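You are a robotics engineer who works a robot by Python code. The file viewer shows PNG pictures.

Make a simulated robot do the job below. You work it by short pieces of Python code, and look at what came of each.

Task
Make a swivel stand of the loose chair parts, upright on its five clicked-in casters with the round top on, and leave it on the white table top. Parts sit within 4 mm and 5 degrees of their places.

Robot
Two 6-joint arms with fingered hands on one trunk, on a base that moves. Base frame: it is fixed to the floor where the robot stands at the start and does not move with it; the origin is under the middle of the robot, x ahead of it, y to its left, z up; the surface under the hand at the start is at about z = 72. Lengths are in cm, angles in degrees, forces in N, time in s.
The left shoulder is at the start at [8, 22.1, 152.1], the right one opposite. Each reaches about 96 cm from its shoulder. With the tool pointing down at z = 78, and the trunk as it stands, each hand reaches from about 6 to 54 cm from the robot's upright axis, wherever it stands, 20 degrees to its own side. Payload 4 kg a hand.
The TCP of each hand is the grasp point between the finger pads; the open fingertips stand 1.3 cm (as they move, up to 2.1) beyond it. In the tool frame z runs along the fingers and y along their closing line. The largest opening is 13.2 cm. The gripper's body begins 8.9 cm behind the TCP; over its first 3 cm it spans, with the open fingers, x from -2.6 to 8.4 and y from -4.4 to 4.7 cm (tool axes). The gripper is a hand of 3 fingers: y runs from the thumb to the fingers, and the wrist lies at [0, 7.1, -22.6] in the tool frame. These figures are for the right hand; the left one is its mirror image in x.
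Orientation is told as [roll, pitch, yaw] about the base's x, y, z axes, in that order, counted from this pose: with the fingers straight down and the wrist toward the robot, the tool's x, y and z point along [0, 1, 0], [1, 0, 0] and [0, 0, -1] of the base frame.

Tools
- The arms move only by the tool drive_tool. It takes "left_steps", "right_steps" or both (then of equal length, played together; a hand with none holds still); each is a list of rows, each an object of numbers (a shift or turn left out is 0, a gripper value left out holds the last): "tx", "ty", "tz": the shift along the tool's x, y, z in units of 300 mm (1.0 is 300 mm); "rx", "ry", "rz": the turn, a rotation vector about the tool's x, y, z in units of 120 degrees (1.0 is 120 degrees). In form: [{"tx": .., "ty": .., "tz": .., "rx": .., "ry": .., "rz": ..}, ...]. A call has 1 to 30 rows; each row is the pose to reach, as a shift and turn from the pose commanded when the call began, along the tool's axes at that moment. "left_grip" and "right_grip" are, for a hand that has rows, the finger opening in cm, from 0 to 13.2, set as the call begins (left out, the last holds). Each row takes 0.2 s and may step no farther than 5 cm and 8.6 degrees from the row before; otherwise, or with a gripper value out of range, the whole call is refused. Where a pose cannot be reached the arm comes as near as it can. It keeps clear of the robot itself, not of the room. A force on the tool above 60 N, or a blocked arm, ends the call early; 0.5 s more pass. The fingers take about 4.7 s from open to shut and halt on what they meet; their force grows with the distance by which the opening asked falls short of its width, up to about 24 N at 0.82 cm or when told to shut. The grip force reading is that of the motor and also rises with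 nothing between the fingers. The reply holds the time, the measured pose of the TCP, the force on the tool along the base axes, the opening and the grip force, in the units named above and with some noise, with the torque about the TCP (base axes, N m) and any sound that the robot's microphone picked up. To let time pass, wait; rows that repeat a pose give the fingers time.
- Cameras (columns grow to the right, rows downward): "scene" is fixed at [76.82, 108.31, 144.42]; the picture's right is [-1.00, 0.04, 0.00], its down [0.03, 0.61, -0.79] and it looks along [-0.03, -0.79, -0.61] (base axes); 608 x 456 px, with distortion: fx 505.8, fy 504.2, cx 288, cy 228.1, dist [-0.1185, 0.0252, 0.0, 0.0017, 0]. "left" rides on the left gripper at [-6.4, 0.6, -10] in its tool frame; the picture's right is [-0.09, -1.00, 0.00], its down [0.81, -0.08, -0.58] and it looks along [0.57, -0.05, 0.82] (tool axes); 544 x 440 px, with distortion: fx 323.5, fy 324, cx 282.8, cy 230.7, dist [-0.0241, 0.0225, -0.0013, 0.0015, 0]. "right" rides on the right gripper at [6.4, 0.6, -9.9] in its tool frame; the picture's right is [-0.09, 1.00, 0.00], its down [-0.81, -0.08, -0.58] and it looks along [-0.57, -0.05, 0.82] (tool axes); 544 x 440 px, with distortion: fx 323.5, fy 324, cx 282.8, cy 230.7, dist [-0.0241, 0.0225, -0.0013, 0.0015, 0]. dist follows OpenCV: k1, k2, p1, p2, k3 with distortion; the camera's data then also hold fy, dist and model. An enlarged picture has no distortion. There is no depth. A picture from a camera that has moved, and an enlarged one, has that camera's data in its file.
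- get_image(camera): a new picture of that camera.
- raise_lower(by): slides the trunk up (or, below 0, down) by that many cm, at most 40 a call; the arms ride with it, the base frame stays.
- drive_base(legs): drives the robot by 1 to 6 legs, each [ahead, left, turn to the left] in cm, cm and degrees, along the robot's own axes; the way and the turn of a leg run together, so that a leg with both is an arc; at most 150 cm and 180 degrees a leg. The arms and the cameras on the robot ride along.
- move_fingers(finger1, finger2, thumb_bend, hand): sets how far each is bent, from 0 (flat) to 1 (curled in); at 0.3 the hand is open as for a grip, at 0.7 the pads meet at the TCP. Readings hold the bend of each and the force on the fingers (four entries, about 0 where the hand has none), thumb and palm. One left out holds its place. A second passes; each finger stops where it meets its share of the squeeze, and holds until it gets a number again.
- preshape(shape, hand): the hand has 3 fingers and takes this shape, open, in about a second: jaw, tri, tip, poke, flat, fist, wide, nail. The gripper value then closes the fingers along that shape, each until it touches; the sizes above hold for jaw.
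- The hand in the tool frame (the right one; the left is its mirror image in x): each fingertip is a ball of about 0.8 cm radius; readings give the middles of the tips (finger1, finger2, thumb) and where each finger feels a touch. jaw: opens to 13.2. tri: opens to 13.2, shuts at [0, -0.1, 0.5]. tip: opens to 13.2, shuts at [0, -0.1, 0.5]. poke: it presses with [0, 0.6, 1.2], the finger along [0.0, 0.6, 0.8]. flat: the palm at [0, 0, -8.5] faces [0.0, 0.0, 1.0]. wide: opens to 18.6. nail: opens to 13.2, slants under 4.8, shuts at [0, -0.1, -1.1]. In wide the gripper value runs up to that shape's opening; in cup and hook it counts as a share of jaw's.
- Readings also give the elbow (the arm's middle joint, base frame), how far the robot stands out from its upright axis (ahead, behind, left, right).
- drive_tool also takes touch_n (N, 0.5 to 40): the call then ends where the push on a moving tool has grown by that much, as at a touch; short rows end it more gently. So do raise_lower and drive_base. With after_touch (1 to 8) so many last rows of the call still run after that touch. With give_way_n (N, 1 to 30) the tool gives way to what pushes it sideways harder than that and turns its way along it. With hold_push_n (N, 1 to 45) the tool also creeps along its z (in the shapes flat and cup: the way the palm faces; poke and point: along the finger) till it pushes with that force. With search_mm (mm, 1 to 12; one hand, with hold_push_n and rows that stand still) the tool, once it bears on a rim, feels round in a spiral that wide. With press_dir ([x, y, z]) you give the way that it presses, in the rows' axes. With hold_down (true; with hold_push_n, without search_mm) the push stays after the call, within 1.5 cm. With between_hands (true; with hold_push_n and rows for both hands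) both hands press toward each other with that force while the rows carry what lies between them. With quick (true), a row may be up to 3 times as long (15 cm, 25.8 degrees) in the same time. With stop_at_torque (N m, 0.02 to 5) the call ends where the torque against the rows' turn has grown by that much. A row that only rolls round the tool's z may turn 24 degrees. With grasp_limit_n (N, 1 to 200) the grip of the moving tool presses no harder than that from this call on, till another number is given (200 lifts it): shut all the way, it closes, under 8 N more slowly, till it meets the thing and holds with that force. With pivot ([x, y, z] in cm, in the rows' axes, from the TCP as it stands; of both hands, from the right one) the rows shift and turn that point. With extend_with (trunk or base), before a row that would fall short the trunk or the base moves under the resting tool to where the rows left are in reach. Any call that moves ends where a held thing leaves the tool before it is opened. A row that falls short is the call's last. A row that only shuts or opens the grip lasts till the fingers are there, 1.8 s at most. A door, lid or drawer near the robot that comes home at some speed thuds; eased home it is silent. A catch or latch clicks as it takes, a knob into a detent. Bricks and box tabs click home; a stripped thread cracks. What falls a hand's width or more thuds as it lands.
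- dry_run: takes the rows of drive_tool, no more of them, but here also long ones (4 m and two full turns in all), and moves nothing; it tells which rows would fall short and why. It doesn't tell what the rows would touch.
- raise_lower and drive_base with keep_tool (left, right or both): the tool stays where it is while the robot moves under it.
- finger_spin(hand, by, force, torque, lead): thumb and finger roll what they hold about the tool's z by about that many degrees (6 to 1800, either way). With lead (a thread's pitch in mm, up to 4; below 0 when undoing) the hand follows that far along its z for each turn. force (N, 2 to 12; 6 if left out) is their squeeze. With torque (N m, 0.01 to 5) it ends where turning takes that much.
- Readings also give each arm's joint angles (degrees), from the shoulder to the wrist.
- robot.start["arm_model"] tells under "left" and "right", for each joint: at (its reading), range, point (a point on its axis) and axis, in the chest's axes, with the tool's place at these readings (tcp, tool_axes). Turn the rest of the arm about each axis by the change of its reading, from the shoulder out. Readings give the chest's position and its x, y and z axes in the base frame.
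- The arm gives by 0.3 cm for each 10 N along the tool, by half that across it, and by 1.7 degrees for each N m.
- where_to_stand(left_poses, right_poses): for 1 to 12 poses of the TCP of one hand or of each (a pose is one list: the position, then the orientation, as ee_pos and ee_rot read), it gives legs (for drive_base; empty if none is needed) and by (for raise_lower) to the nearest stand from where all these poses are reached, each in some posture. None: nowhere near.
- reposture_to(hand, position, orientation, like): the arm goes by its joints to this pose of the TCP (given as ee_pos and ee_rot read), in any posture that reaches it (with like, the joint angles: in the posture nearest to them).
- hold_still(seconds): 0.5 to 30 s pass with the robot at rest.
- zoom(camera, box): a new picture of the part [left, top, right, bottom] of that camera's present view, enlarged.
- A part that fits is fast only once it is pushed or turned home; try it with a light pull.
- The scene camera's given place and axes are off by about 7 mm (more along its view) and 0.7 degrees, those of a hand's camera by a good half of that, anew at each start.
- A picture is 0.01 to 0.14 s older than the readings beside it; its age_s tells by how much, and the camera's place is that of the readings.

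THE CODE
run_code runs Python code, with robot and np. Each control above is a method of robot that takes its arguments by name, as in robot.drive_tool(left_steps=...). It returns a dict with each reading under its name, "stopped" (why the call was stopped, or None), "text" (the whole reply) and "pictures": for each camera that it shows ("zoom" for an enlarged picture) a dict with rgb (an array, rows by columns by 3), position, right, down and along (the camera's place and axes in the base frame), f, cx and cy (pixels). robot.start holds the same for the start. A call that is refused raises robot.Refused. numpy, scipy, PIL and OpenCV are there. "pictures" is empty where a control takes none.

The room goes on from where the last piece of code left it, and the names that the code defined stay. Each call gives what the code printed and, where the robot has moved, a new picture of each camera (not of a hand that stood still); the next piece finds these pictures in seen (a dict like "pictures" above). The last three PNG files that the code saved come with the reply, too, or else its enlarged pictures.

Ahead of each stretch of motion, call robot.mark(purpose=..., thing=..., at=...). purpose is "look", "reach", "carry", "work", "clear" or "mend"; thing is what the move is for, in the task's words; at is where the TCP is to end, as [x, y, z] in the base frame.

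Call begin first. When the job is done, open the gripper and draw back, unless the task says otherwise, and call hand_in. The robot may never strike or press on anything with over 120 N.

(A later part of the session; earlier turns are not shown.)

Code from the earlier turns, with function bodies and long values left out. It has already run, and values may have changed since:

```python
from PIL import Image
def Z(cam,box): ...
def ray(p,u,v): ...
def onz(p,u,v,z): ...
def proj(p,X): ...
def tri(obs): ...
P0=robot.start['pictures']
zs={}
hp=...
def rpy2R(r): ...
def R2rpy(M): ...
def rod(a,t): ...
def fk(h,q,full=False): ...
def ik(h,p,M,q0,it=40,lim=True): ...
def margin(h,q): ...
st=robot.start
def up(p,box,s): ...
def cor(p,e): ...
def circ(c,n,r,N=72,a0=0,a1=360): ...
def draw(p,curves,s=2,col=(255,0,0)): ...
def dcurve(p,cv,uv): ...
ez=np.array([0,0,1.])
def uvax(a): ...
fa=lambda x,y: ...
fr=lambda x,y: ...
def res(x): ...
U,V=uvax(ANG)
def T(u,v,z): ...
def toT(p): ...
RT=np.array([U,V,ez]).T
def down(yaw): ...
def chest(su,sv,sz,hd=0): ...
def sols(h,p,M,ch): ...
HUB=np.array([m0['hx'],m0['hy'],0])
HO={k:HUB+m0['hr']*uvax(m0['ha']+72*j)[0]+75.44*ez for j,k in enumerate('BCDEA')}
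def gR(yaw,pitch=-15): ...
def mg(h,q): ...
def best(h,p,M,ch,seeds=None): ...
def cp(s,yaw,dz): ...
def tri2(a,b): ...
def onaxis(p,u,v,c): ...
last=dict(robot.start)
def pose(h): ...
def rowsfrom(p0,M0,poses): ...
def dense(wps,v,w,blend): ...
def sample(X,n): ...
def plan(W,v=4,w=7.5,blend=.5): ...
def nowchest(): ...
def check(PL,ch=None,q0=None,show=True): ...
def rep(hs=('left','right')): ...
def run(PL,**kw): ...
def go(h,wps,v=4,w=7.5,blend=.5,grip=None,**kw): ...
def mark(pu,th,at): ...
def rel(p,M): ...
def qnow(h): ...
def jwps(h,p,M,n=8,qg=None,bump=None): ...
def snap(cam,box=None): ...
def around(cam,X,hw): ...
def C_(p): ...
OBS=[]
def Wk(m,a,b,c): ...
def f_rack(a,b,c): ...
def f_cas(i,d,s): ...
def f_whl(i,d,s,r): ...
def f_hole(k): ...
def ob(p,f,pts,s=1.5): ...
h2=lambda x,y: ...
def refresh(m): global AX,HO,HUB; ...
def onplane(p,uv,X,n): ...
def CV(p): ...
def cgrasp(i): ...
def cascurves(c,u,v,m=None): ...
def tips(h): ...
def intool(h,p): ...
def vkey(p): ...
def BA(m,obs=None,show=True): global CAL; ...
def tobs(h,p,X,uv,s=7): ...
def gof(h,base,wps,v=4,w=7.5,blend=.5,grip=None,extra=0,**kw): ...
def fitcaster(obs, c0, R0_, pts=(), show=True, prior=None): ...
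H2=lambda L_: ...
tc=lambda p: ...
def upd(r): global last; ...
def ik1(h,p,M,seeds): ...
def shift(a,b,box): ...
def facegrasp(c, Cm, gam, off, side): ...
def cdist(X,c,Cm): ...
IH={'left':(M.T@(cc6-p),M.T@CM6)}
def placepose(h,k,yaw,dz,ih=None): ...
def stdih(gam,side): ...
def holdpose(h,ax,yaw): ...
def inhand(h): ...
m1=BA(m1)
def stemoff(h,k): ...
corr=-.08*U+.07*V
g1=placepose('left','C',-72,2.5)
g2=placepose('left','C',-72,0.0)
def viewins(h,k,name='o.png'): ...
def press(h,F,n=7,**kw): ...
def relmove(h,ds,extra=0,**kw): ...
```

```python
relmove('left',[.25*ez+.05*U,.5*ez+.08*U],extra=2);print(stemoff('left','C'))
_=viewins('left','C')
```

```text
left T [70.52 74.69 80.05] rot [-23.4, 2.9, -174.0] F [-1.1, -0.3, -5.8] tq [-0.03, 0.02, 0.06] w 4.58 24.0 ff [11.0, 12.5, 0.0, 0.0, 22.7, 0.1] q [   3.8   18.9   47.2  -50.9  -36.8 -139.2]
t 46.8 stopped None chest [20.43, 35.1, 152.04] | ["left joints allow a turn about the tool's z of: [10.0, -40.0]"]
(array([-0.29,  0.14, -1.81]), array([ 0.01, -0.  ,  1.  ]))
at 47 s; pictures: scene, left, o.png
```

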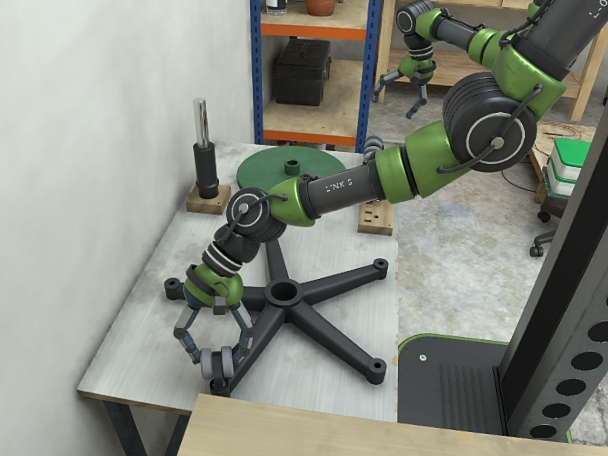

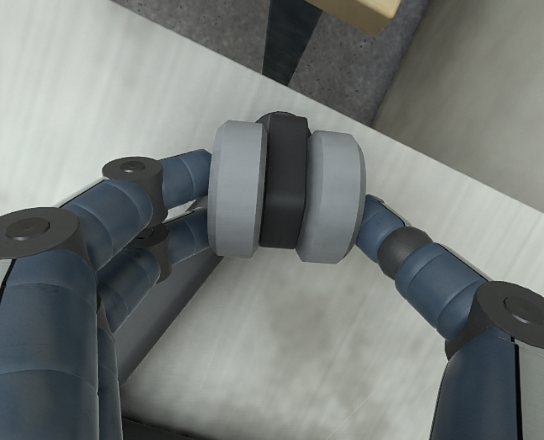

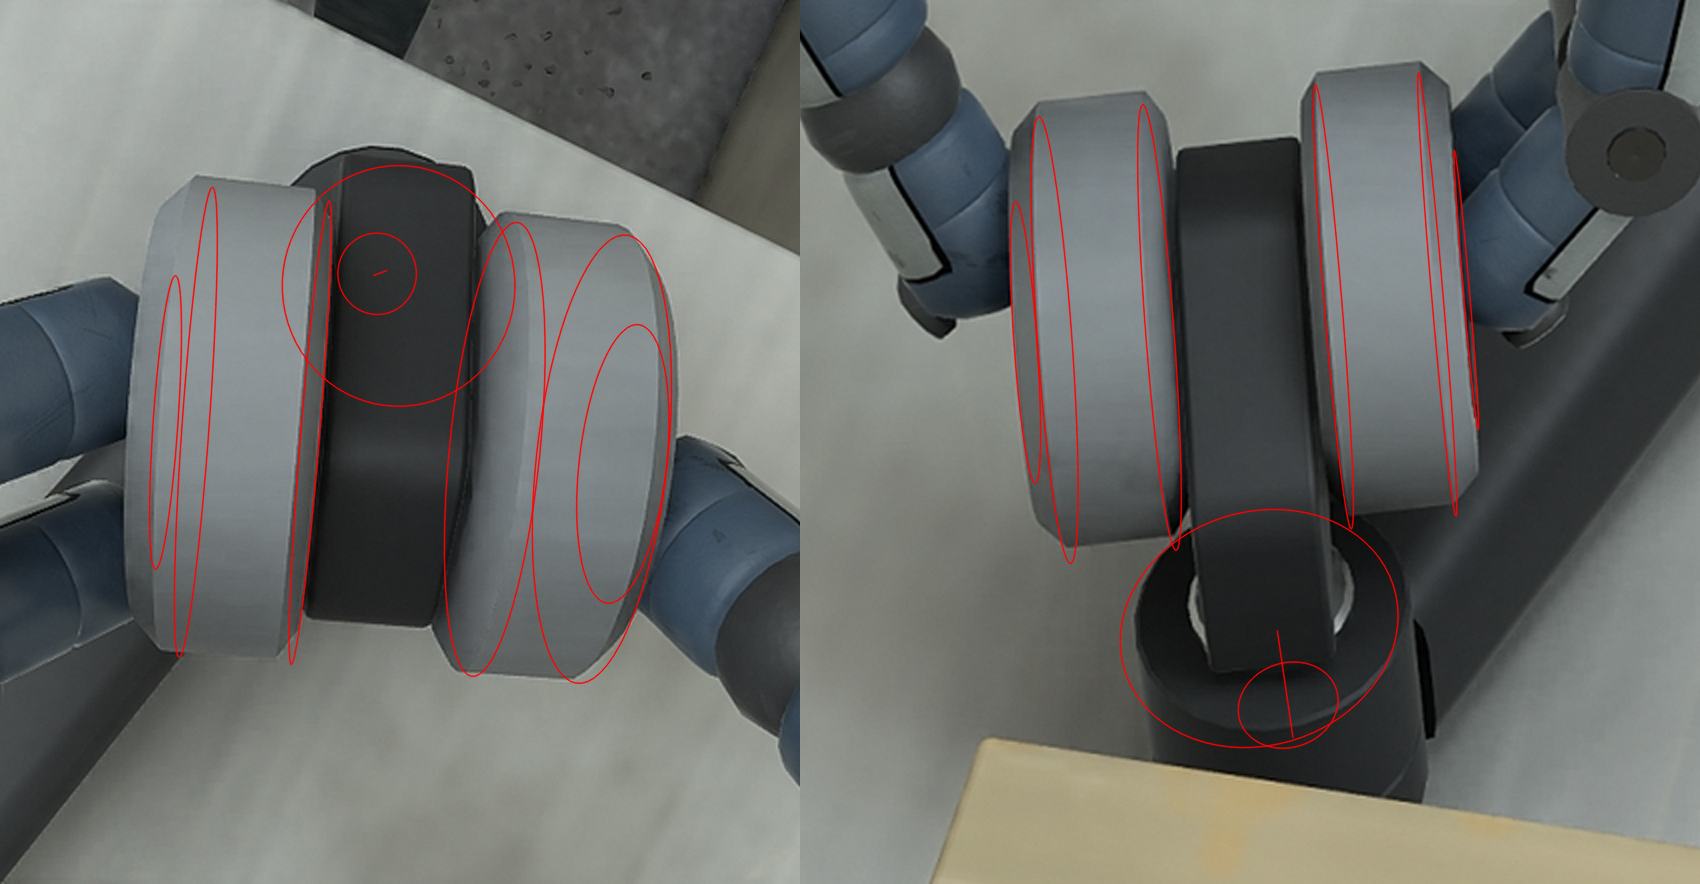

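```python
p,M=pose('left');mark('clear','caster',p+8*ez)
relmove('left',[-.25*ez,-.5*ez])
upd(robot.drive_tool(left_steps=[{}],left_grip=6.2));rep('left')
def rackgrasp(i,gam,side=-1,d=1.25):
    p,M=facegrasp(AX[i],RT,gam,d*np.array([np.cos(np.radians(gam)),np.sin(np.radians(gam))]),side);return p+.05*M[:,1],M
gr=rackgrasp(4,115);p,M=pose('left')
PL=plan({'left':[(p-4*M[:,2],M),(p-4*M[:,2]+5*ez-2*V,M)],'right':[(gr[0]-3.2*gr[1][:,2],gr[1])]},w=7.5);check(PL)
print([toT(a).round(1) for a,_ in PL['right']])
d=robot.dry_run(**{h+'_steps':rowsfrom(*pose(h),PL[h]) for h in PL})['text'];print(d)
```

```text
left T [70.76 74.76 79.81] rot [-23.5, 2.9, -174.1] F [-1.6, -0.6, -3.1] tq [-0.03, 0.07, 0.07] w 4.58 23.6 ff [11.1, 12.7, 0.0, 0.0, 23.2, 0.0] q [   3.8   19.7   45.3  -52.2  -36.1 -137.7]
t 47.6 stopped None chest [20.4, 35.1, 152.06] | ["left joints allow a turn about the tool's z of: [10.0, -30.0]"]
left T [70.74 74.72 79.84] rot [-23.4, 3.0, -174.2] F [1.0, -0.1, 0.0] tq [-0.01, -0.01, 0.03] w 6.2 0.1 ff [0.0, 0.0, 0.0, 0.0, 0.0, 0.0] q [   3.7   19.6   45.4  -52.3  -36.  -137.7]
t 48.8 stopped None chest [20.48, 35.05, 152.17] | ["left joints allow a turn about the tool's z of: [10.0, -30.0]"]
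left 14 rows err 0.02 margin 19 maxstep 2.0 end [  -1.   13.   71.  -40.  -53. -153.]
right 14 rows err 0.01 margin 3 maxstep 6.0 end [  59.   -5.   82.   38. -103.   21.]
[array([44.7, -5.5, 89.4]), array([44.8, -5.4, 88.9]), array([44.9, -5.4, 88.3]), array([45.1, -5.3, 87.6]), array([45.2, -5.3, 87. ]), array([45.4, -5.2, 86.4]), array([45.5, -5.1, 85.8]), array([45.7, -5.1, 85.2]), array([45.8, -5. , 84.6]), array([46. , -4.9, 84. ]), array([46.1, -4.9, 83.4]), array([46.3, -4.8, 82.8]), array([46.4, -4.8, 82.3]), array([46.5, -4.8, 82.1])]
every row is in reach
left fingertips at the last pose, as now bent (base frame): [[80.6, 54.9, 88.2], [80.9, 52.7, 87.2], [88.6, 54.6, 88.3]]
right fingertips at the last pose, as now bent (base frame): [[44.5, -19.9, 82.1], [42.4, -19.5, 81.1], [45.7, -9.7, 81.7]]
at 49 s; pictures: scene, left
```

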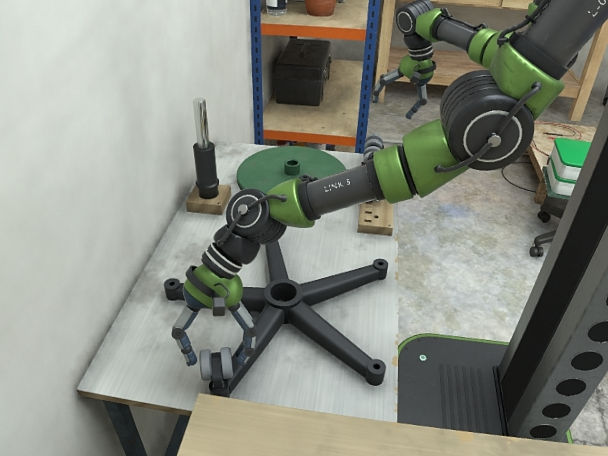

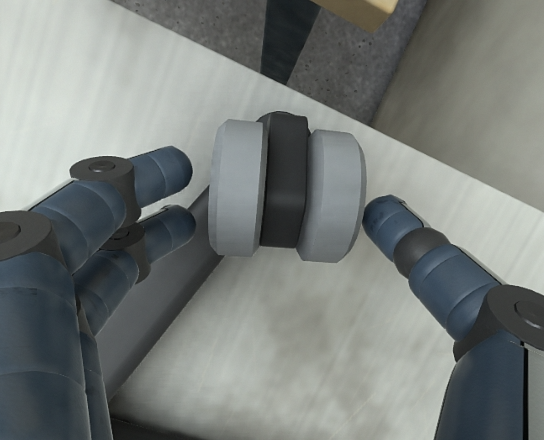

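```python
mark('reach','caster',gr[0])
run(PL,right_grip=5.6);print(last['right_fingertips'])
def viewrack(h,ids,name='o.png',g=None):
    l=snap(h,[110,40,450,315]);cv=sum([cascurves(AX[i],U,V)[:4] for i in ids],[])+[circ(t,t-l['position'],.8) for t in tips(h)]
    Image.fromarray(draw(C_(l),cv)).save(name);return l
r2=viewrack('right',[4,3])
```

```text
left T [71.02 71.   88.32] rot [-23.4, 3.0, -174.2] F [0.4, 0.0, -0.5] tq [0.01, -0.01, -0.02] w 6.2 0.0 ff [0.0, 0.0, 0.0, 0.1, 0.0, 0.0] q [  -0.8   13.2   70.3  -40.3  -52.1 -152.5]
right T [46.58 -4.85 82.11] rot [24.8, 0.1, -102.6] F [0.4, 0.4, -0.4] tq [0.0, -0.01, 0.0] w 5.55 0.1 ff [0.1, 0.0, 0.1, 0.0, 0.1, 0.0] q [  59.3   -4.8   81.2   38.4 -102.4   21.1]
t 52.1 stopped None chest [20.46, 35.01, 152.17] | ["left joints allow a turn about the tool's z of: [10.0, -100.0]", "right joints allow a turn about the tool's z of: [130.0, -200.0]"]
[[1.13, 3.45, 0.49], [-1.28, 3.47, 0.52], [-0.01, -3.69, 0.42]]
at 52 s; pictures: scene, right, left, o.png
```

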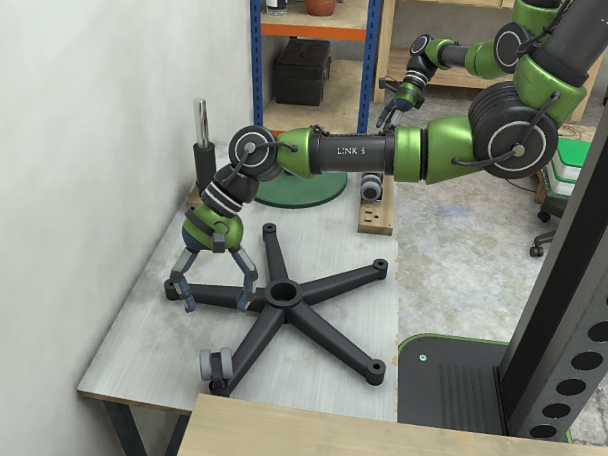

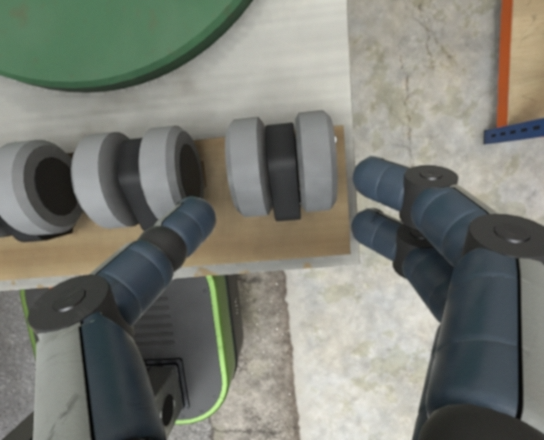

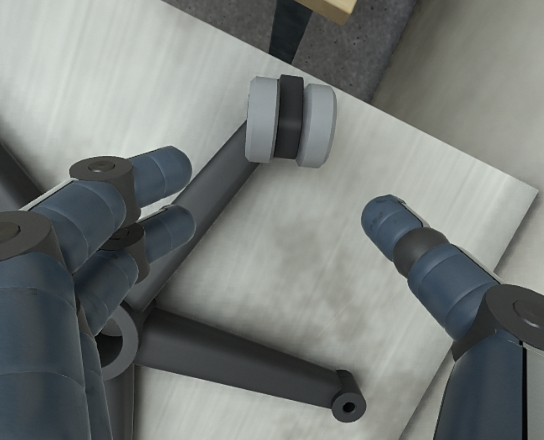

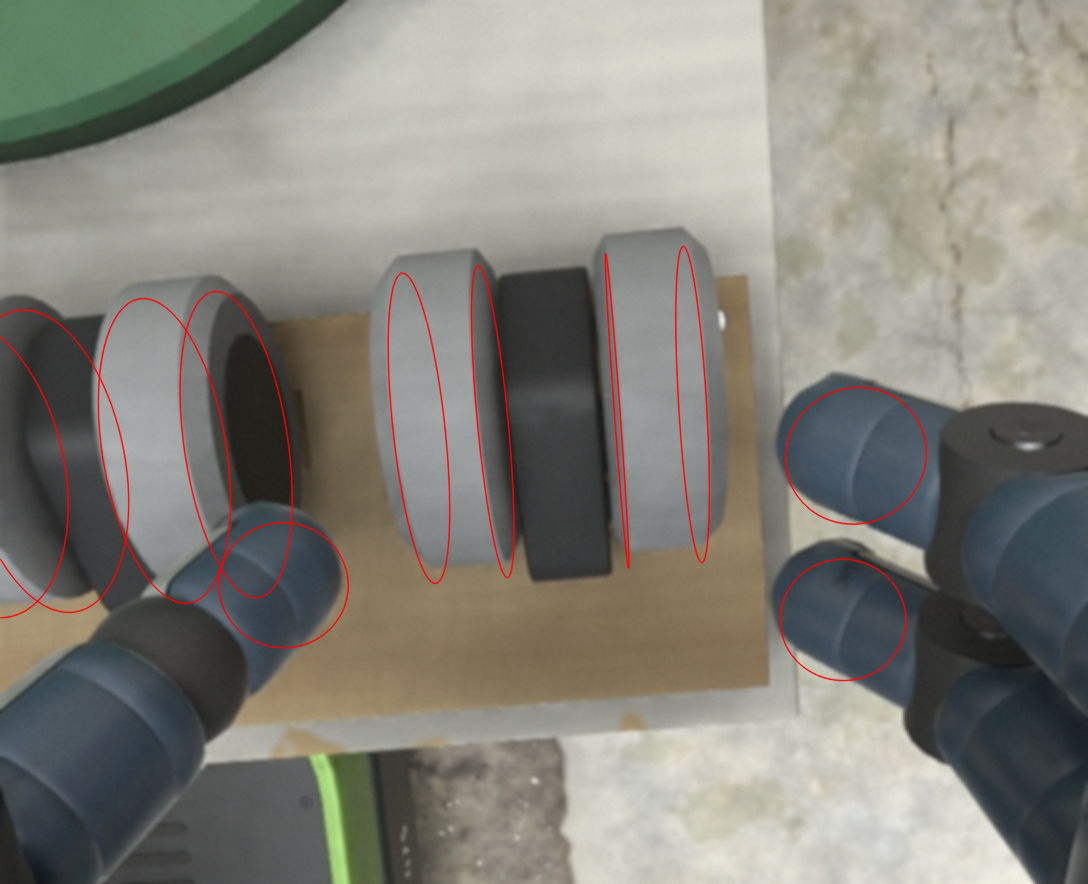

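```python
q=intool('right',r2);print(q['position'],q['along'].round(4).tolist(),q['right'].round(4).tolist())
for o in OBS:
    if o[0].get('tool'):print(o[0]['cam'],o[0]['position'],o[0]['along'].round(4).tolist(),o[0]['right'].round(4).tolist())
q=intool('left',snap('left'));print(q['position'],q['along'].round(4).tolist(),q['right'].round(4).tolist())
for h in ('left','right'):
    M=rpy2R(st[h+'_ee_rot']);print(M.T@(P0[h]['position']-st[h+'_ee_pos']),(M.T@P0[h]['along']).round(4).tolist(),(M.T@P0[h]['right']).round(4).tolist())
```

```text
[ 6.4   0.52 -9.85] [-0.5711, -0.0535, 0.8192] [-0.0924, 0.9958, 0.0006]
left [-6.55  0.55 -9.91] [0.5726, -0.0536, 0.8181] [-0.0912, -0.9959, -0.0014]
left [-6.55  0.55 -9.91] [0.5726, -0.0536, 0.8181] [-0.0912, -0.9959, -0.0014]
left [-6.55  0.55 -9.91] [0.5726, -0.0536, 0.8181] [-0.0912, -0.9959, -0.0014]
right [ 6.33  0.68 -9.92] [-0.5734, -0.0557, 0.8174] [-0.0956, 0.9954, 0.0007]
right [ 6.33  0.68 -9.92] [-0.5734, -0.0557, 0.8174] [-0.0956, 0.9954, 0.0007]
right [ 6.33  0.68 -9.92] [-0.5734, -0.0557, 0.8174] [-0.0956, 0.9954, 0.0007]
[-6.45  0.58 -9.82] [0.5725, -0.0535, 0.8182] [-0.0933, -0.9956, 0.0]
[-6.5   0.47 -9.76] [0.572, -0.0528, 0.8186] [-0.0934, -0.9957, 0.0011]
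[ 6.49  0.61 -9.92] [-0.5732, -0.0524, 0.8177] [-0.0918, 0.9958, -0.0005]
at 52 s; pictures: none, as the robot has not moved
```

```python
def mount(h):
    s=1 if h=='right' else -1;al=np.array([-s*.5725,-.0535,.818]);al/=np.linalg.norm(al);ri=np.array([-.093,s*.9957,0]);ri-=al*(ri@al);ri/=np.linalg.norm(ri)
    return dict(position=np.array([s*6.43,.57,-9.88]),right=ri,along=al,down=np.cross(al,ri))
def intool(h,p):return {**p,**mount(h)}
for o in OBS:
    if o[0].get('tool'):o[0].update(mount(o[0]['cam']))
def snap(cam,box=None):
    p=robot.get_image(camera=cam)['pictures'][cam] if box is None else Z(cam,[float(x) for x in box])
    p['cam']=cam
    if cam!='scene':
        t,M=pose(cam);mt=mount(cam);p['position']=(p['position']+t+M@mt['position'])/2
        for k in ('right','down','along'):p[k]=(p[k]+M@mt[k])/2
    return p
def viatcp(h,p):
    t,M=pose(h);mt=mount(h);return C_({**p,'position':t+M@mt['position'],**{k:M@mt[k] for k in ('right','down','along')}})
r2=snap('right',[110,40,450,315])
tobs('right',r2,[1.2,3.48,.5],h2(850,445),3);tobs('right',r2,[-1.2,3.48,.5],h2(836,603),3);tobs('right',r2,[0,-3.7,.42],h2(274,569),3)
ob(r2,f_rack(1,-1,1),h2(748,275));ob(r2,f_rack(-1,-1,1),h2(770,685))
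ob(r2,f_whl(4,'b',1,'r'),H2([(398,256),(433,568)]));ob(r2,f_whl(4,'a',1,'r'),H2([(475,249)]));ob(r2,f_whl(4,'b',-1,'r'),H2([(682,227),(702,545)]));ob(r2,f_whl(3,'b',-1,'r'),H2([(210,275),(178,380)]))
m1=BA(m1);refresh(m1)
gr=rackgrasp(4,115)
go('right',[gr],v=.8,touch_n=5);print(last['right_finger forces'],last.get('right_touch'))
r3=viewrack('right',[4,3])
```

```text
{'ang': (-12.29, 0.07), 'rx': (47.75, 0.03), 'ry': (-0.33, 0.03), 'rh': (2.36, 0.04), 'rw': (3.97, 0.02), 'rl': (18.46, 0.03), 'cu': (1.89, 0.02), 'cz': (3.19, 0.03), 'pitch': (7.39, 0.01), 'r': (2.49, 0.01), 'a': (1.0, 0.01), 'b': (2.19, 0.01), 'w': (2.52, 0.01), 'rh2': (1.57, 0.01), 'hx': (73.85, 0.05), 'hy': (40.68, 0.05), 'ha': (-12.3, 0.08), 'hr': (22.45, 0.04), 'hz': (3.31, 0.05), 'hubz': (4.87, 0.07), 'tz': (71.99, 0.06)}
[[ 0.35 -0.2  -0.6  -0.4   0.39 -0.1   0.17  0.14  0.21  0.07  0.08  0.08]
 [ 0.06  0.09  0.4   0.05  0.39 -0.3   0.03  0.04  0.05  0.08  0.08  0.09]
 [-0.07  0.09 -0.81 -0.07  0.03 -0.06  0.05  0.05  0.06  0.16  0.15  0.12]]
res [0.2 0.1 0.8 0.3 0.4 0.6 0.6 0.4 0.3 0.3 0.  0.3 0.1 0.2 0.4 0.4 0.1 0.1 0.2 0.1 0.3 0.9 1.3 0.2 0.5 0.2 0.5 0.2 0.4 0.6 1.  0.5 0.3 0.9 0.7 0.5 0.4 1.2 1.1
 0.4 0.2 0.3 0.1 0.2 0.4 0.3 0.2 0.5 0.4 0.5 0.8 0.6 0.1 0.2 1.5 1.4 0.4 0.6 0.5 0.5 0.7 0.5 0.7 0.5 0.5 0.8 0.6 1.  0.4 0.9 0.2 0.4 0.3 0.1 0.3 0.1]
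view [0.03 0.04 0.08 0.13 0.04 0.1 ]
{'A': array([70.3 , 34.38, 75.3 ]), 'B': array([85.74, 55.78, 75.3 ]), 'C': array([70.15, 77.07, 75.3 ]), 'D': array([45.08, 68.83, 75.3 ]), 'E': array([45.18, 42.44, 75.3 ])} [array([48.52, 24.81, 77.54]), array([48.55, 17.41, 77.54]), array([48.58, 10.02, 77.54]), array([48.61,  2.63, 77.54]), array([48.63, -4.77, 77.54])]
right T [47.84 -4.79 79.12] rot [24.9, 0.1, -102.6] F [0.6, 0.1, -0.1] tq [0.02, 0.03, -0.02] w 5.56 0.0 ff [0.0, 0.0, 0.1, 0.1, 0.6, 0.1] q [ 57.5  -1.8  72.7  38.6 -96.9  19. ]
t 54.0 stopped None chest [20.48, 35.0, 152.17] | ["right joints allow a turn about the tool's z of: [130.0, -200.0]"]
[0.0, 0.0, 0.1, 0.1, 0.6, 0.1] [None, None, [0.05, -5.04, -0.46]]
at 54 s; pictures: scene, right, o.png
```

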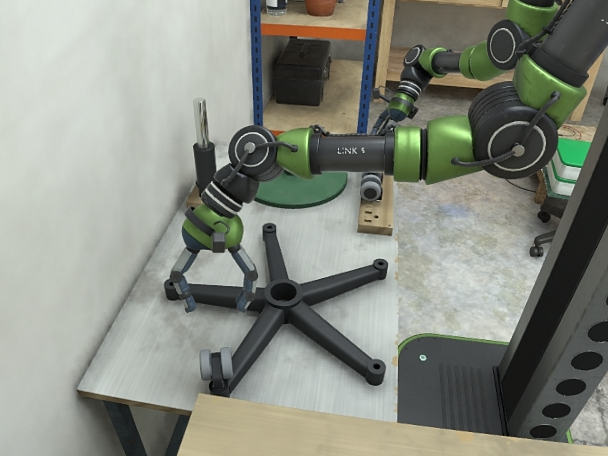

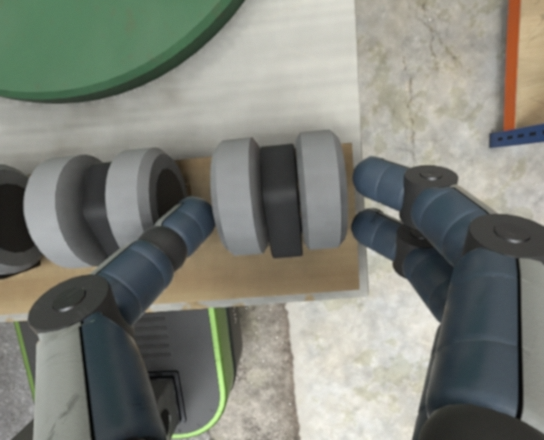

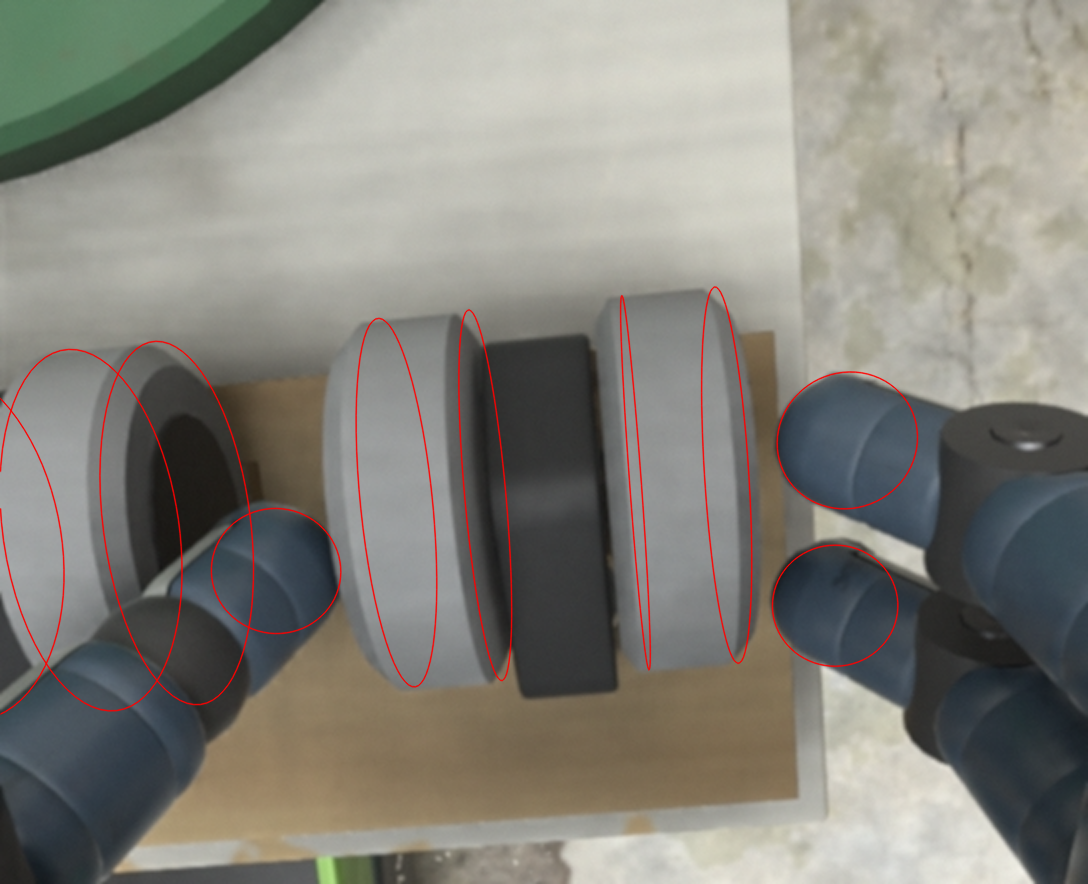

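```python
upd(robot.drive_tool(right_steps=[{}],right_grip=0,grasp_limit_n=14));rep('right');print(last['right_fingertips'],last.get('right_touch'))
HO0={k:v.copy() for k,v in HO.items()};HO0['hub']=f_hole('hub')(m1)
BOX={'A':(269,229),'B':(171,286),'C':(218,386),'D':(375,370),'E':(381,267),'hub':(284,297)}
def rebase(keys):
    global HO,HUB,BANG
    A=[];B=[]
    for k in keys:
        u,v=BOX[k];n=snap('scene',[u-40,v-30,u+40,v+30]);x,y=[int(a) for a in hp[k]];w=170 if k=='hub' else 85
        dx,dy,s=shift(zs[k],n,(x-w,y-int(w*.75),x+w,y+int(w*.75)))
        d=onz(C_(n),x+dx,y+dy,HO0[k][2])-onz(C_(n),x,y,HO0[k][2]);print(k,s,toT(d),end='; ')
        if s>.9:A.append(HO0[k]);B.append(HO0[k]+d)
    A=np.array(A);B=np.array(B);a=A-A.mean(0);b=B-B.mean(0)
    BANG=np.degrees(np.arctan2((a[:,0]*b[:,1]-a[:,1]*b[:,0]).sum(),(a[:,:2]*b[:,:2]).sum()));Rz=rod(ez,BANG)
    HO={k:Rz@(v-A.mean(0))+B.mean(0) for k,v in HO0.items()};HUB=HO['hub']*[1,1,0];print('turn',BANG,'fit',np.abs(a@Rz.T-b).max())
rebase(['A','D','E','hub'])
r4=viewrack('right',[4,3])
```

```text
right T [47.83 -4.75 79.09] rot [24.8, 0.1, -102.6] F [0.4, 0.1, 0.0] tq [-0.02, 0.03, -0.02] w 4.57 14.3 ff [6.8, 7.0, 0.0, 0.0, 14.1, 0.1] q [ 57.4  -1.8  72.7  38.5 -96.9  19. ]
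t 55.1 stopped None chest [20.48, 35.01, 152.17] | ["right joints allow a turn about the tool's z of: [130.0, -200.0]"]
[[1.25, 3.09, 0.43], [-1.18, 3.08, 0.58], [0.03, -3.13, 0.32]] [[1.17, 2.53, 0.5], [-1.18, 2.61, 0.51], [0.03, -2.43, 0.43]]
A 1.0 [0. 0. 0.]; D 1.0 [-0.04 -0.04  0.  ]; E 1.0 [ 0.   -0.04  0.  ]; hub 0.99 [-0.02 -0.    0.  ]; turn 0.08591765714561914 fit 0.0069418190852079675
at 55 s; pictures: scene, right, o.png
```

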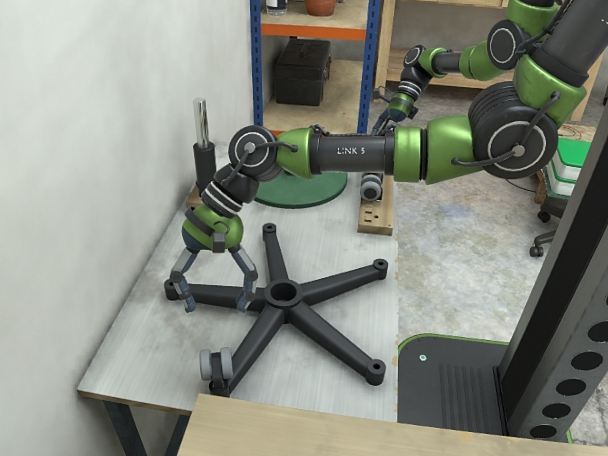

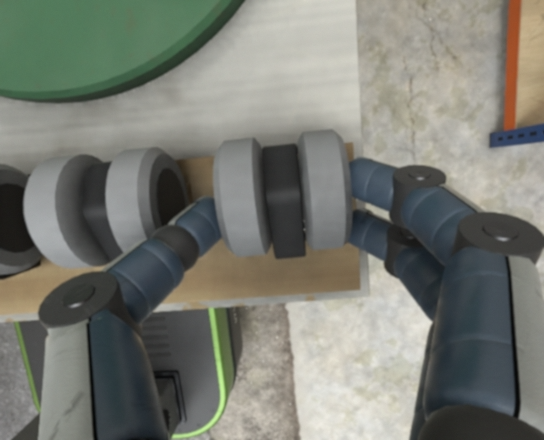

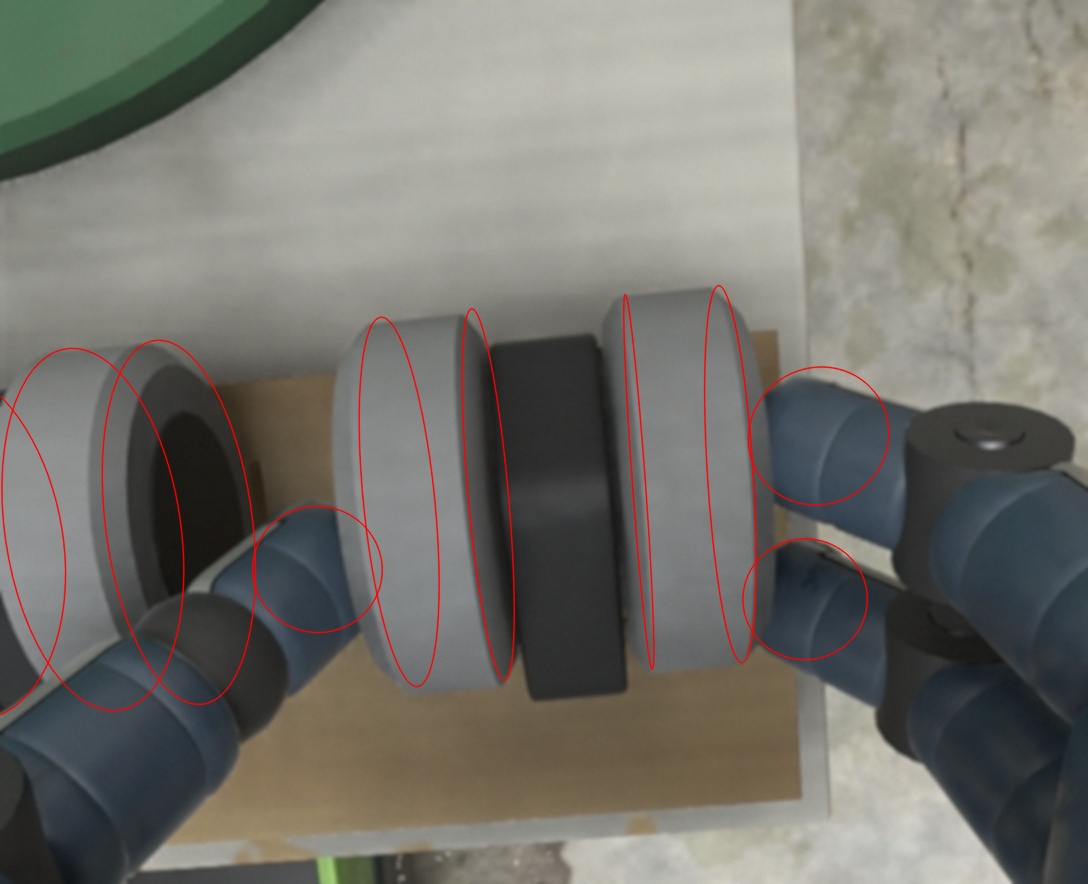

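```python
def carry(h,i,k,yaw,via,dry=False):
    p,M=pose(h);IH[h]=(M.T@(AX[i]-p),M.T@rod(ez,m1['ang']))
    g=placepose(h,k,yaw,2.9)
    PL=plan({h:[(p+1.6*ez,M),(p+4*ez,M)]+[holdpose(h,T(*a),y) for a,y in via]+[(g[0]+2.5*ez,g[1]),g]},v=3,w=6,blend=.35);check(PL)
    d=robot.dry_run(**{h+'_steps':rowsfrom(p,M,PL[h])})['text']
    if 'fall short' in d or dry:print(d);return
    mark('carry','caster',placepose(h,k,yaw,0)[0]);run(PL);print(stemoff(h,k));return viewins(h,k)
_=carry('right',4,'A',-68,[((55,-2,86),-10),((68,25,85),-60)])
```

```text
right 20 rows err 11.93 margin 0 maxstep 16.0 end [-30.  19.  54. -40. -40. 172.]
right hand would fall short: row 16, 17, 18, 19, 20 (row 16: joint 6 at its end (1 is at the shoulder); short by 1.0 cm and 2.0 degrees; another posture of the arm reaches the last pose; with extend_with the robot looks for a place from which the rows are in reach)
right fingertips at the last pose, as now bent (base frame): [[73.3, 15.4, 83.0], [72.9, 17.5, 82.0], [79.2, 17.6, 82.7]]
at 55 s; pictures: scene
```

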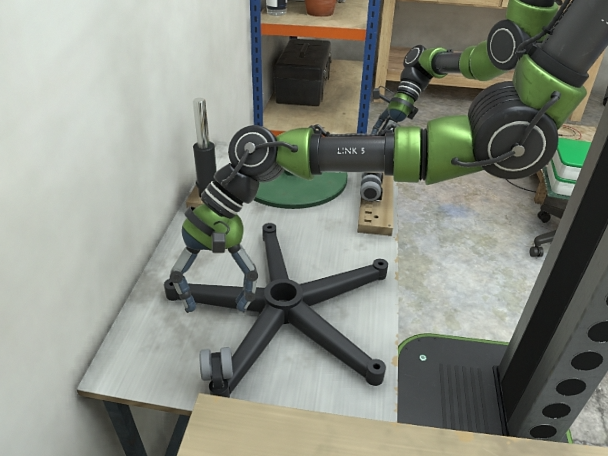

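```python
YAW={'C':-72,'A':-34}
_=carry('right',4,'A',-34,[((55,-2,86),-5),((69,26,85),-30)])
```

```text
right 20 rows err 0.0 margin 13 maxstep 9.0 end [-23.  10.  65.   9. -30. 132.]
right T [71.05 33.7  83.07] rot [25.1, 0.0, -136.7] F [0.0, 0.5, -0.7] tq [0.0, -0.03, 0.0] w 4.55 14.0 ff [6.8, 6.8, 0.1, 0.1, 13.7, 0.1] q [-23.3   9.9  65.7   8.3 -29.8 132.6]
t 60.5 stopped None chest [20.57, 35.0, 152.04] | ["right joints allow a turn about the tool's z of: [10.0, -130.0]"]
(array([-0.24, -0.06,  1.02]), array([-0.,  0.,  1.]))
at 61 s; pictures: scene, right, o.png
```

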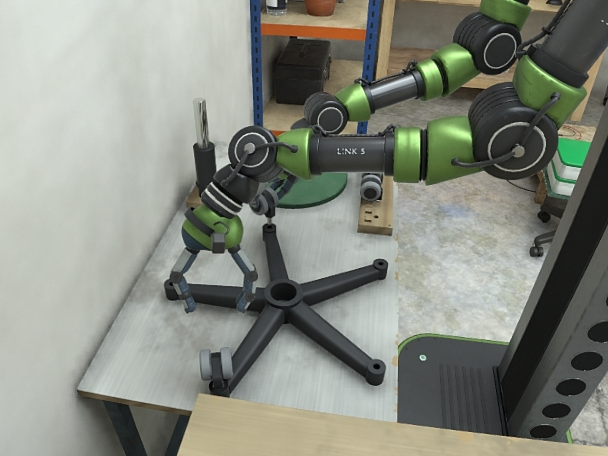

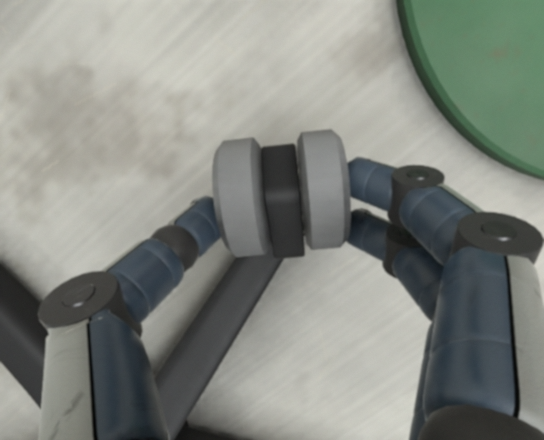

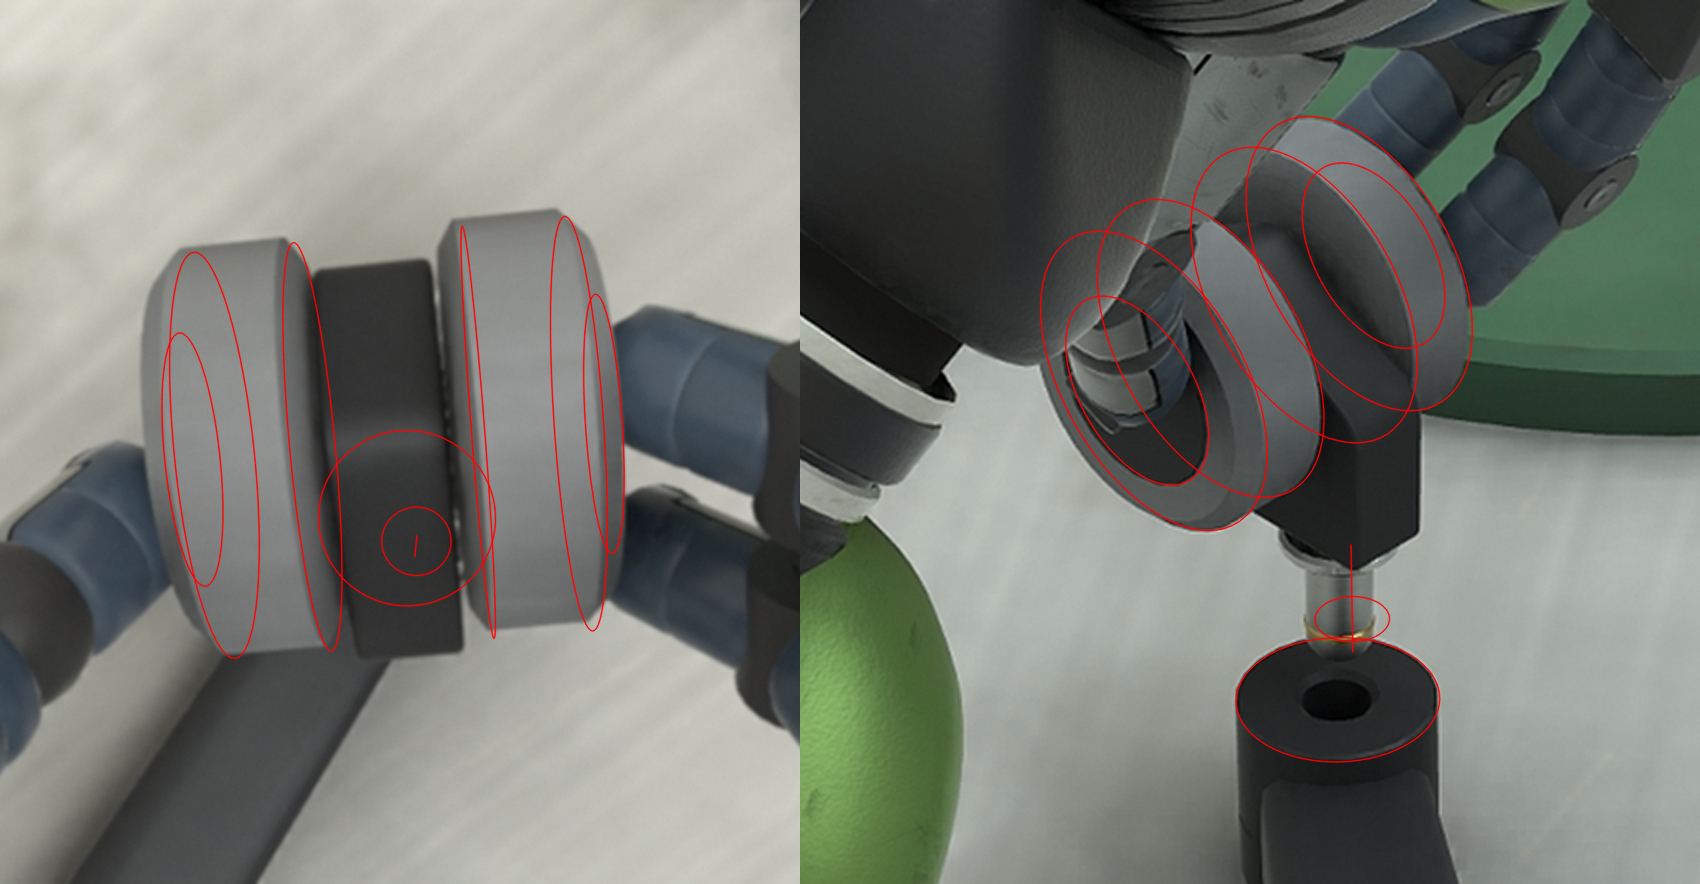

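```python
l,s=_
hl_=lambda L_:[((x+150)/2-.25,y/2-.25) for x,y in L_];hs_=lambda L_:[((x-650)/2-.25,y/2-.25) for x,y in L_]
a,b=viatcp('right',l),C_(s);c,Cm=inhand('right')
obs=[(a,2.19,2.49,hl_([(182,247),(226,656)])),(a,1,2.49,hl_([(285,237)])),(a,-1,2.49,hl_([(453,218),(497,630)])),(a,-2.19,2.49,hl_([(556,208)])),
 (b,2.55,1.57,hs_([(1207,440),(1170,486)])),(b,2.19,2.49,hs_([(1205,531),(1075,420)])),(b,1,2.49,hs_([(1321,410),(1270,497)])),(b,-2.19,2.49,hs_([(1310,116),(1470,330)]))]
c,Cm=fitcaster(obs,c,Cm,pts=[(b,(-2,0,-4.65),hs_([(1340,624)])[0])],prior=20)
p,M=pose('right');IH['right']=(M.T@(c-p),M.T@Cm);print(stemoff('right','A'))
def insert(h,k):
    g1=placepose(h,k,YAW[k],2.55);g2=placepose(h,k,YAW[k],0.25)
    mark('work','caster',g2[0]);go(h,[g1,g2],v=.4,w=1.5,blend=.3,touch_n=5,grasp_limit_n=200);o=stemoff(h,k);print(o)
    if o[0][2]<-1.4:
        press(h,25);print(stemoff(h,k));return 'snap' in last['text']
    return False
def pullcheck(h,k):
    p,M=pose(h)
    r=upd(robot.drive_tool(**{h+'_steps':rowsfrom(p,M,[(p+d*ez,M) for d in (.5,1.,1.3,1.55,1.55,1.55)])}));rep(h);print(stemoff(h,k));return r[h+'_force'][2]
if insert('right','A'):pullcheck('right','A')
_=viewins('right','A')
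```

```text
res [-1.2 -1.5 -0.4  0.8  1.8  0.1  0.1  1.1  0.8 -3.1 -1.1  0.2  0.9  0.2  0.2 -1.4  0.   0.   0.   0.  -0.7  0.3]
(array([-0.06,  0.03,  1.01]), array([-0.04, -0.01,  1.  ]))
right T [71.5  33.79 80.19] rot [23.7, -1.3, -137.5] F [0.3, 1.5, 0.2] tq [0.04, 0.03, 0.04] w 4.49 23.7 ff [10.7, 11.5, 0.0, 0.1, 22.6, 0.0] q [-23.   13.8  56.1   9.2 -25.9 132.3]
t 62.9 stopped None chest [20.56, 35.02, 152.04] | ["right joints allow a turn about the tool's z of: [10.0, -90.0]"]
(array([ 0.18,  0.1 , -1.85]), array([-0., -0.,  1.]))
right T [71.6  33.89 79.77] rot [24.3, -1.4, -137.5] F [-6.6, 0.3, 21.8] tq [-0.17, 0.0, 0.03] w 4.62 23.9 ff [15.0, 14.5, 0.1, 0.1, 25.0, 0.0] q [-23.2  15.2  52.5   9.2 -23.5 131.9]
t 64.5 stopped None chest [20.04, 35.16, 152.01] | ["right joints allow a turn about the tool's z of: [0.0, -80.0]"]
(array([ 0.33,  0.15, -2.28]), array([-0.01,  0.01,  1.  ]))
at 65 s; pictures: scene, right, o.png
```

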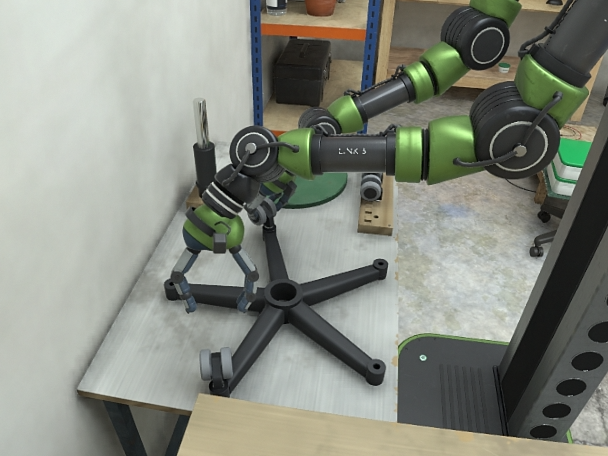

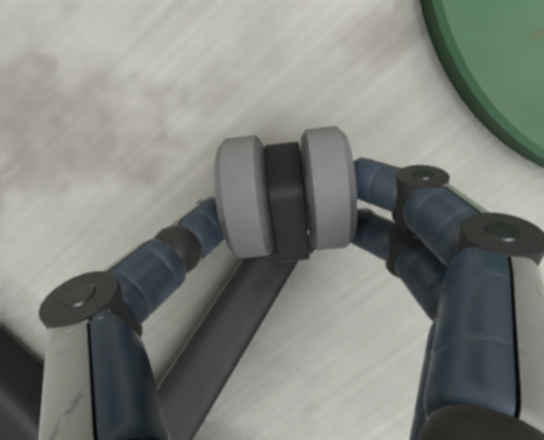

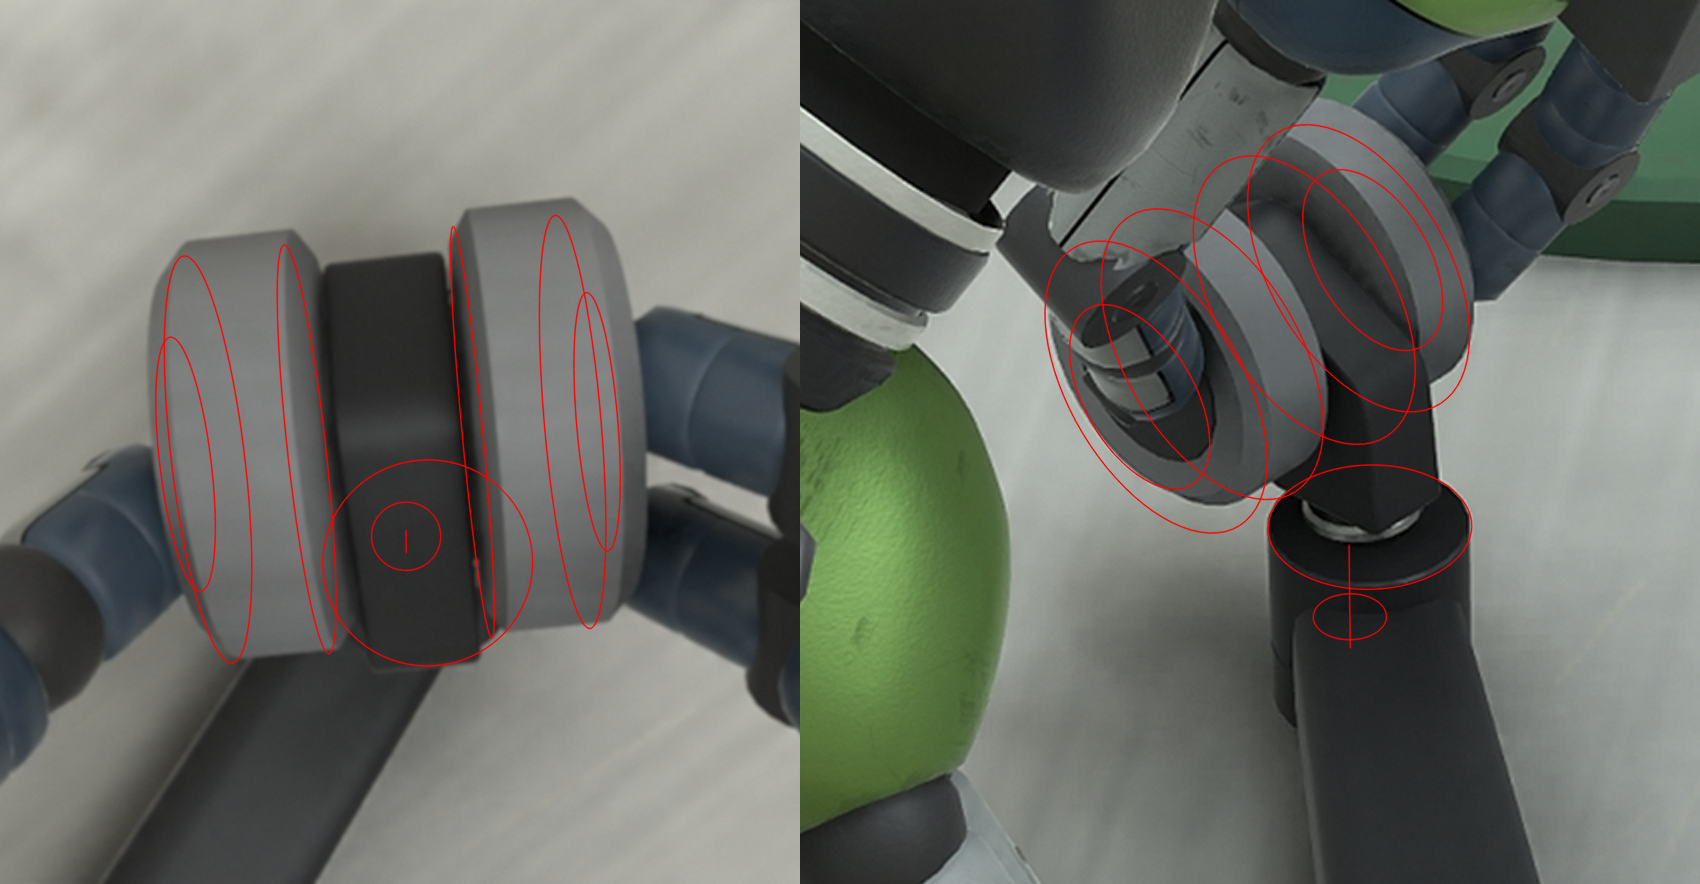

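```python
def press2(h,F,d,n=6):
    p,M=pose(h);ps=[(p+np.array(d)*min(1,(i+1)/3),M) for i in range(n)]
    r=upd(robot.drive_tool(**{h+'_steps':rowsfrom(p,M,ps)},hold_push_n=F,press_dir=[float(x) for x in M.T@-ez]));rep(h);return r
press2('right',28,[-.5,.05,0]);print(stemoff('right','A'))
_=viewins('right','A')
```

```text
right T [71.25 34.08 78.81] rot [24.4, -0.8, -137.4] F [0.1, 2.8, 16.1] tq [-0.08, -0.13, 0.06] w 4.62 23.9 ff [13.1, 12.2, 0.0, 0.0, 26.6, 0.0] q [-23.4  15.1  51.1   9.9 -21.5 131.3]
t 66.3 stopped None chest [20.23, 35.23, 152.11] | ["right joints allow a turn about the tool's z of: [0.0, -80.0]", 'heard: snap']
(array([ 0.03,  0.39, -3.24]), array([-0.02, -0.  ,  1.  ]))
at 66 s; pictures: scene, right, o.png
```

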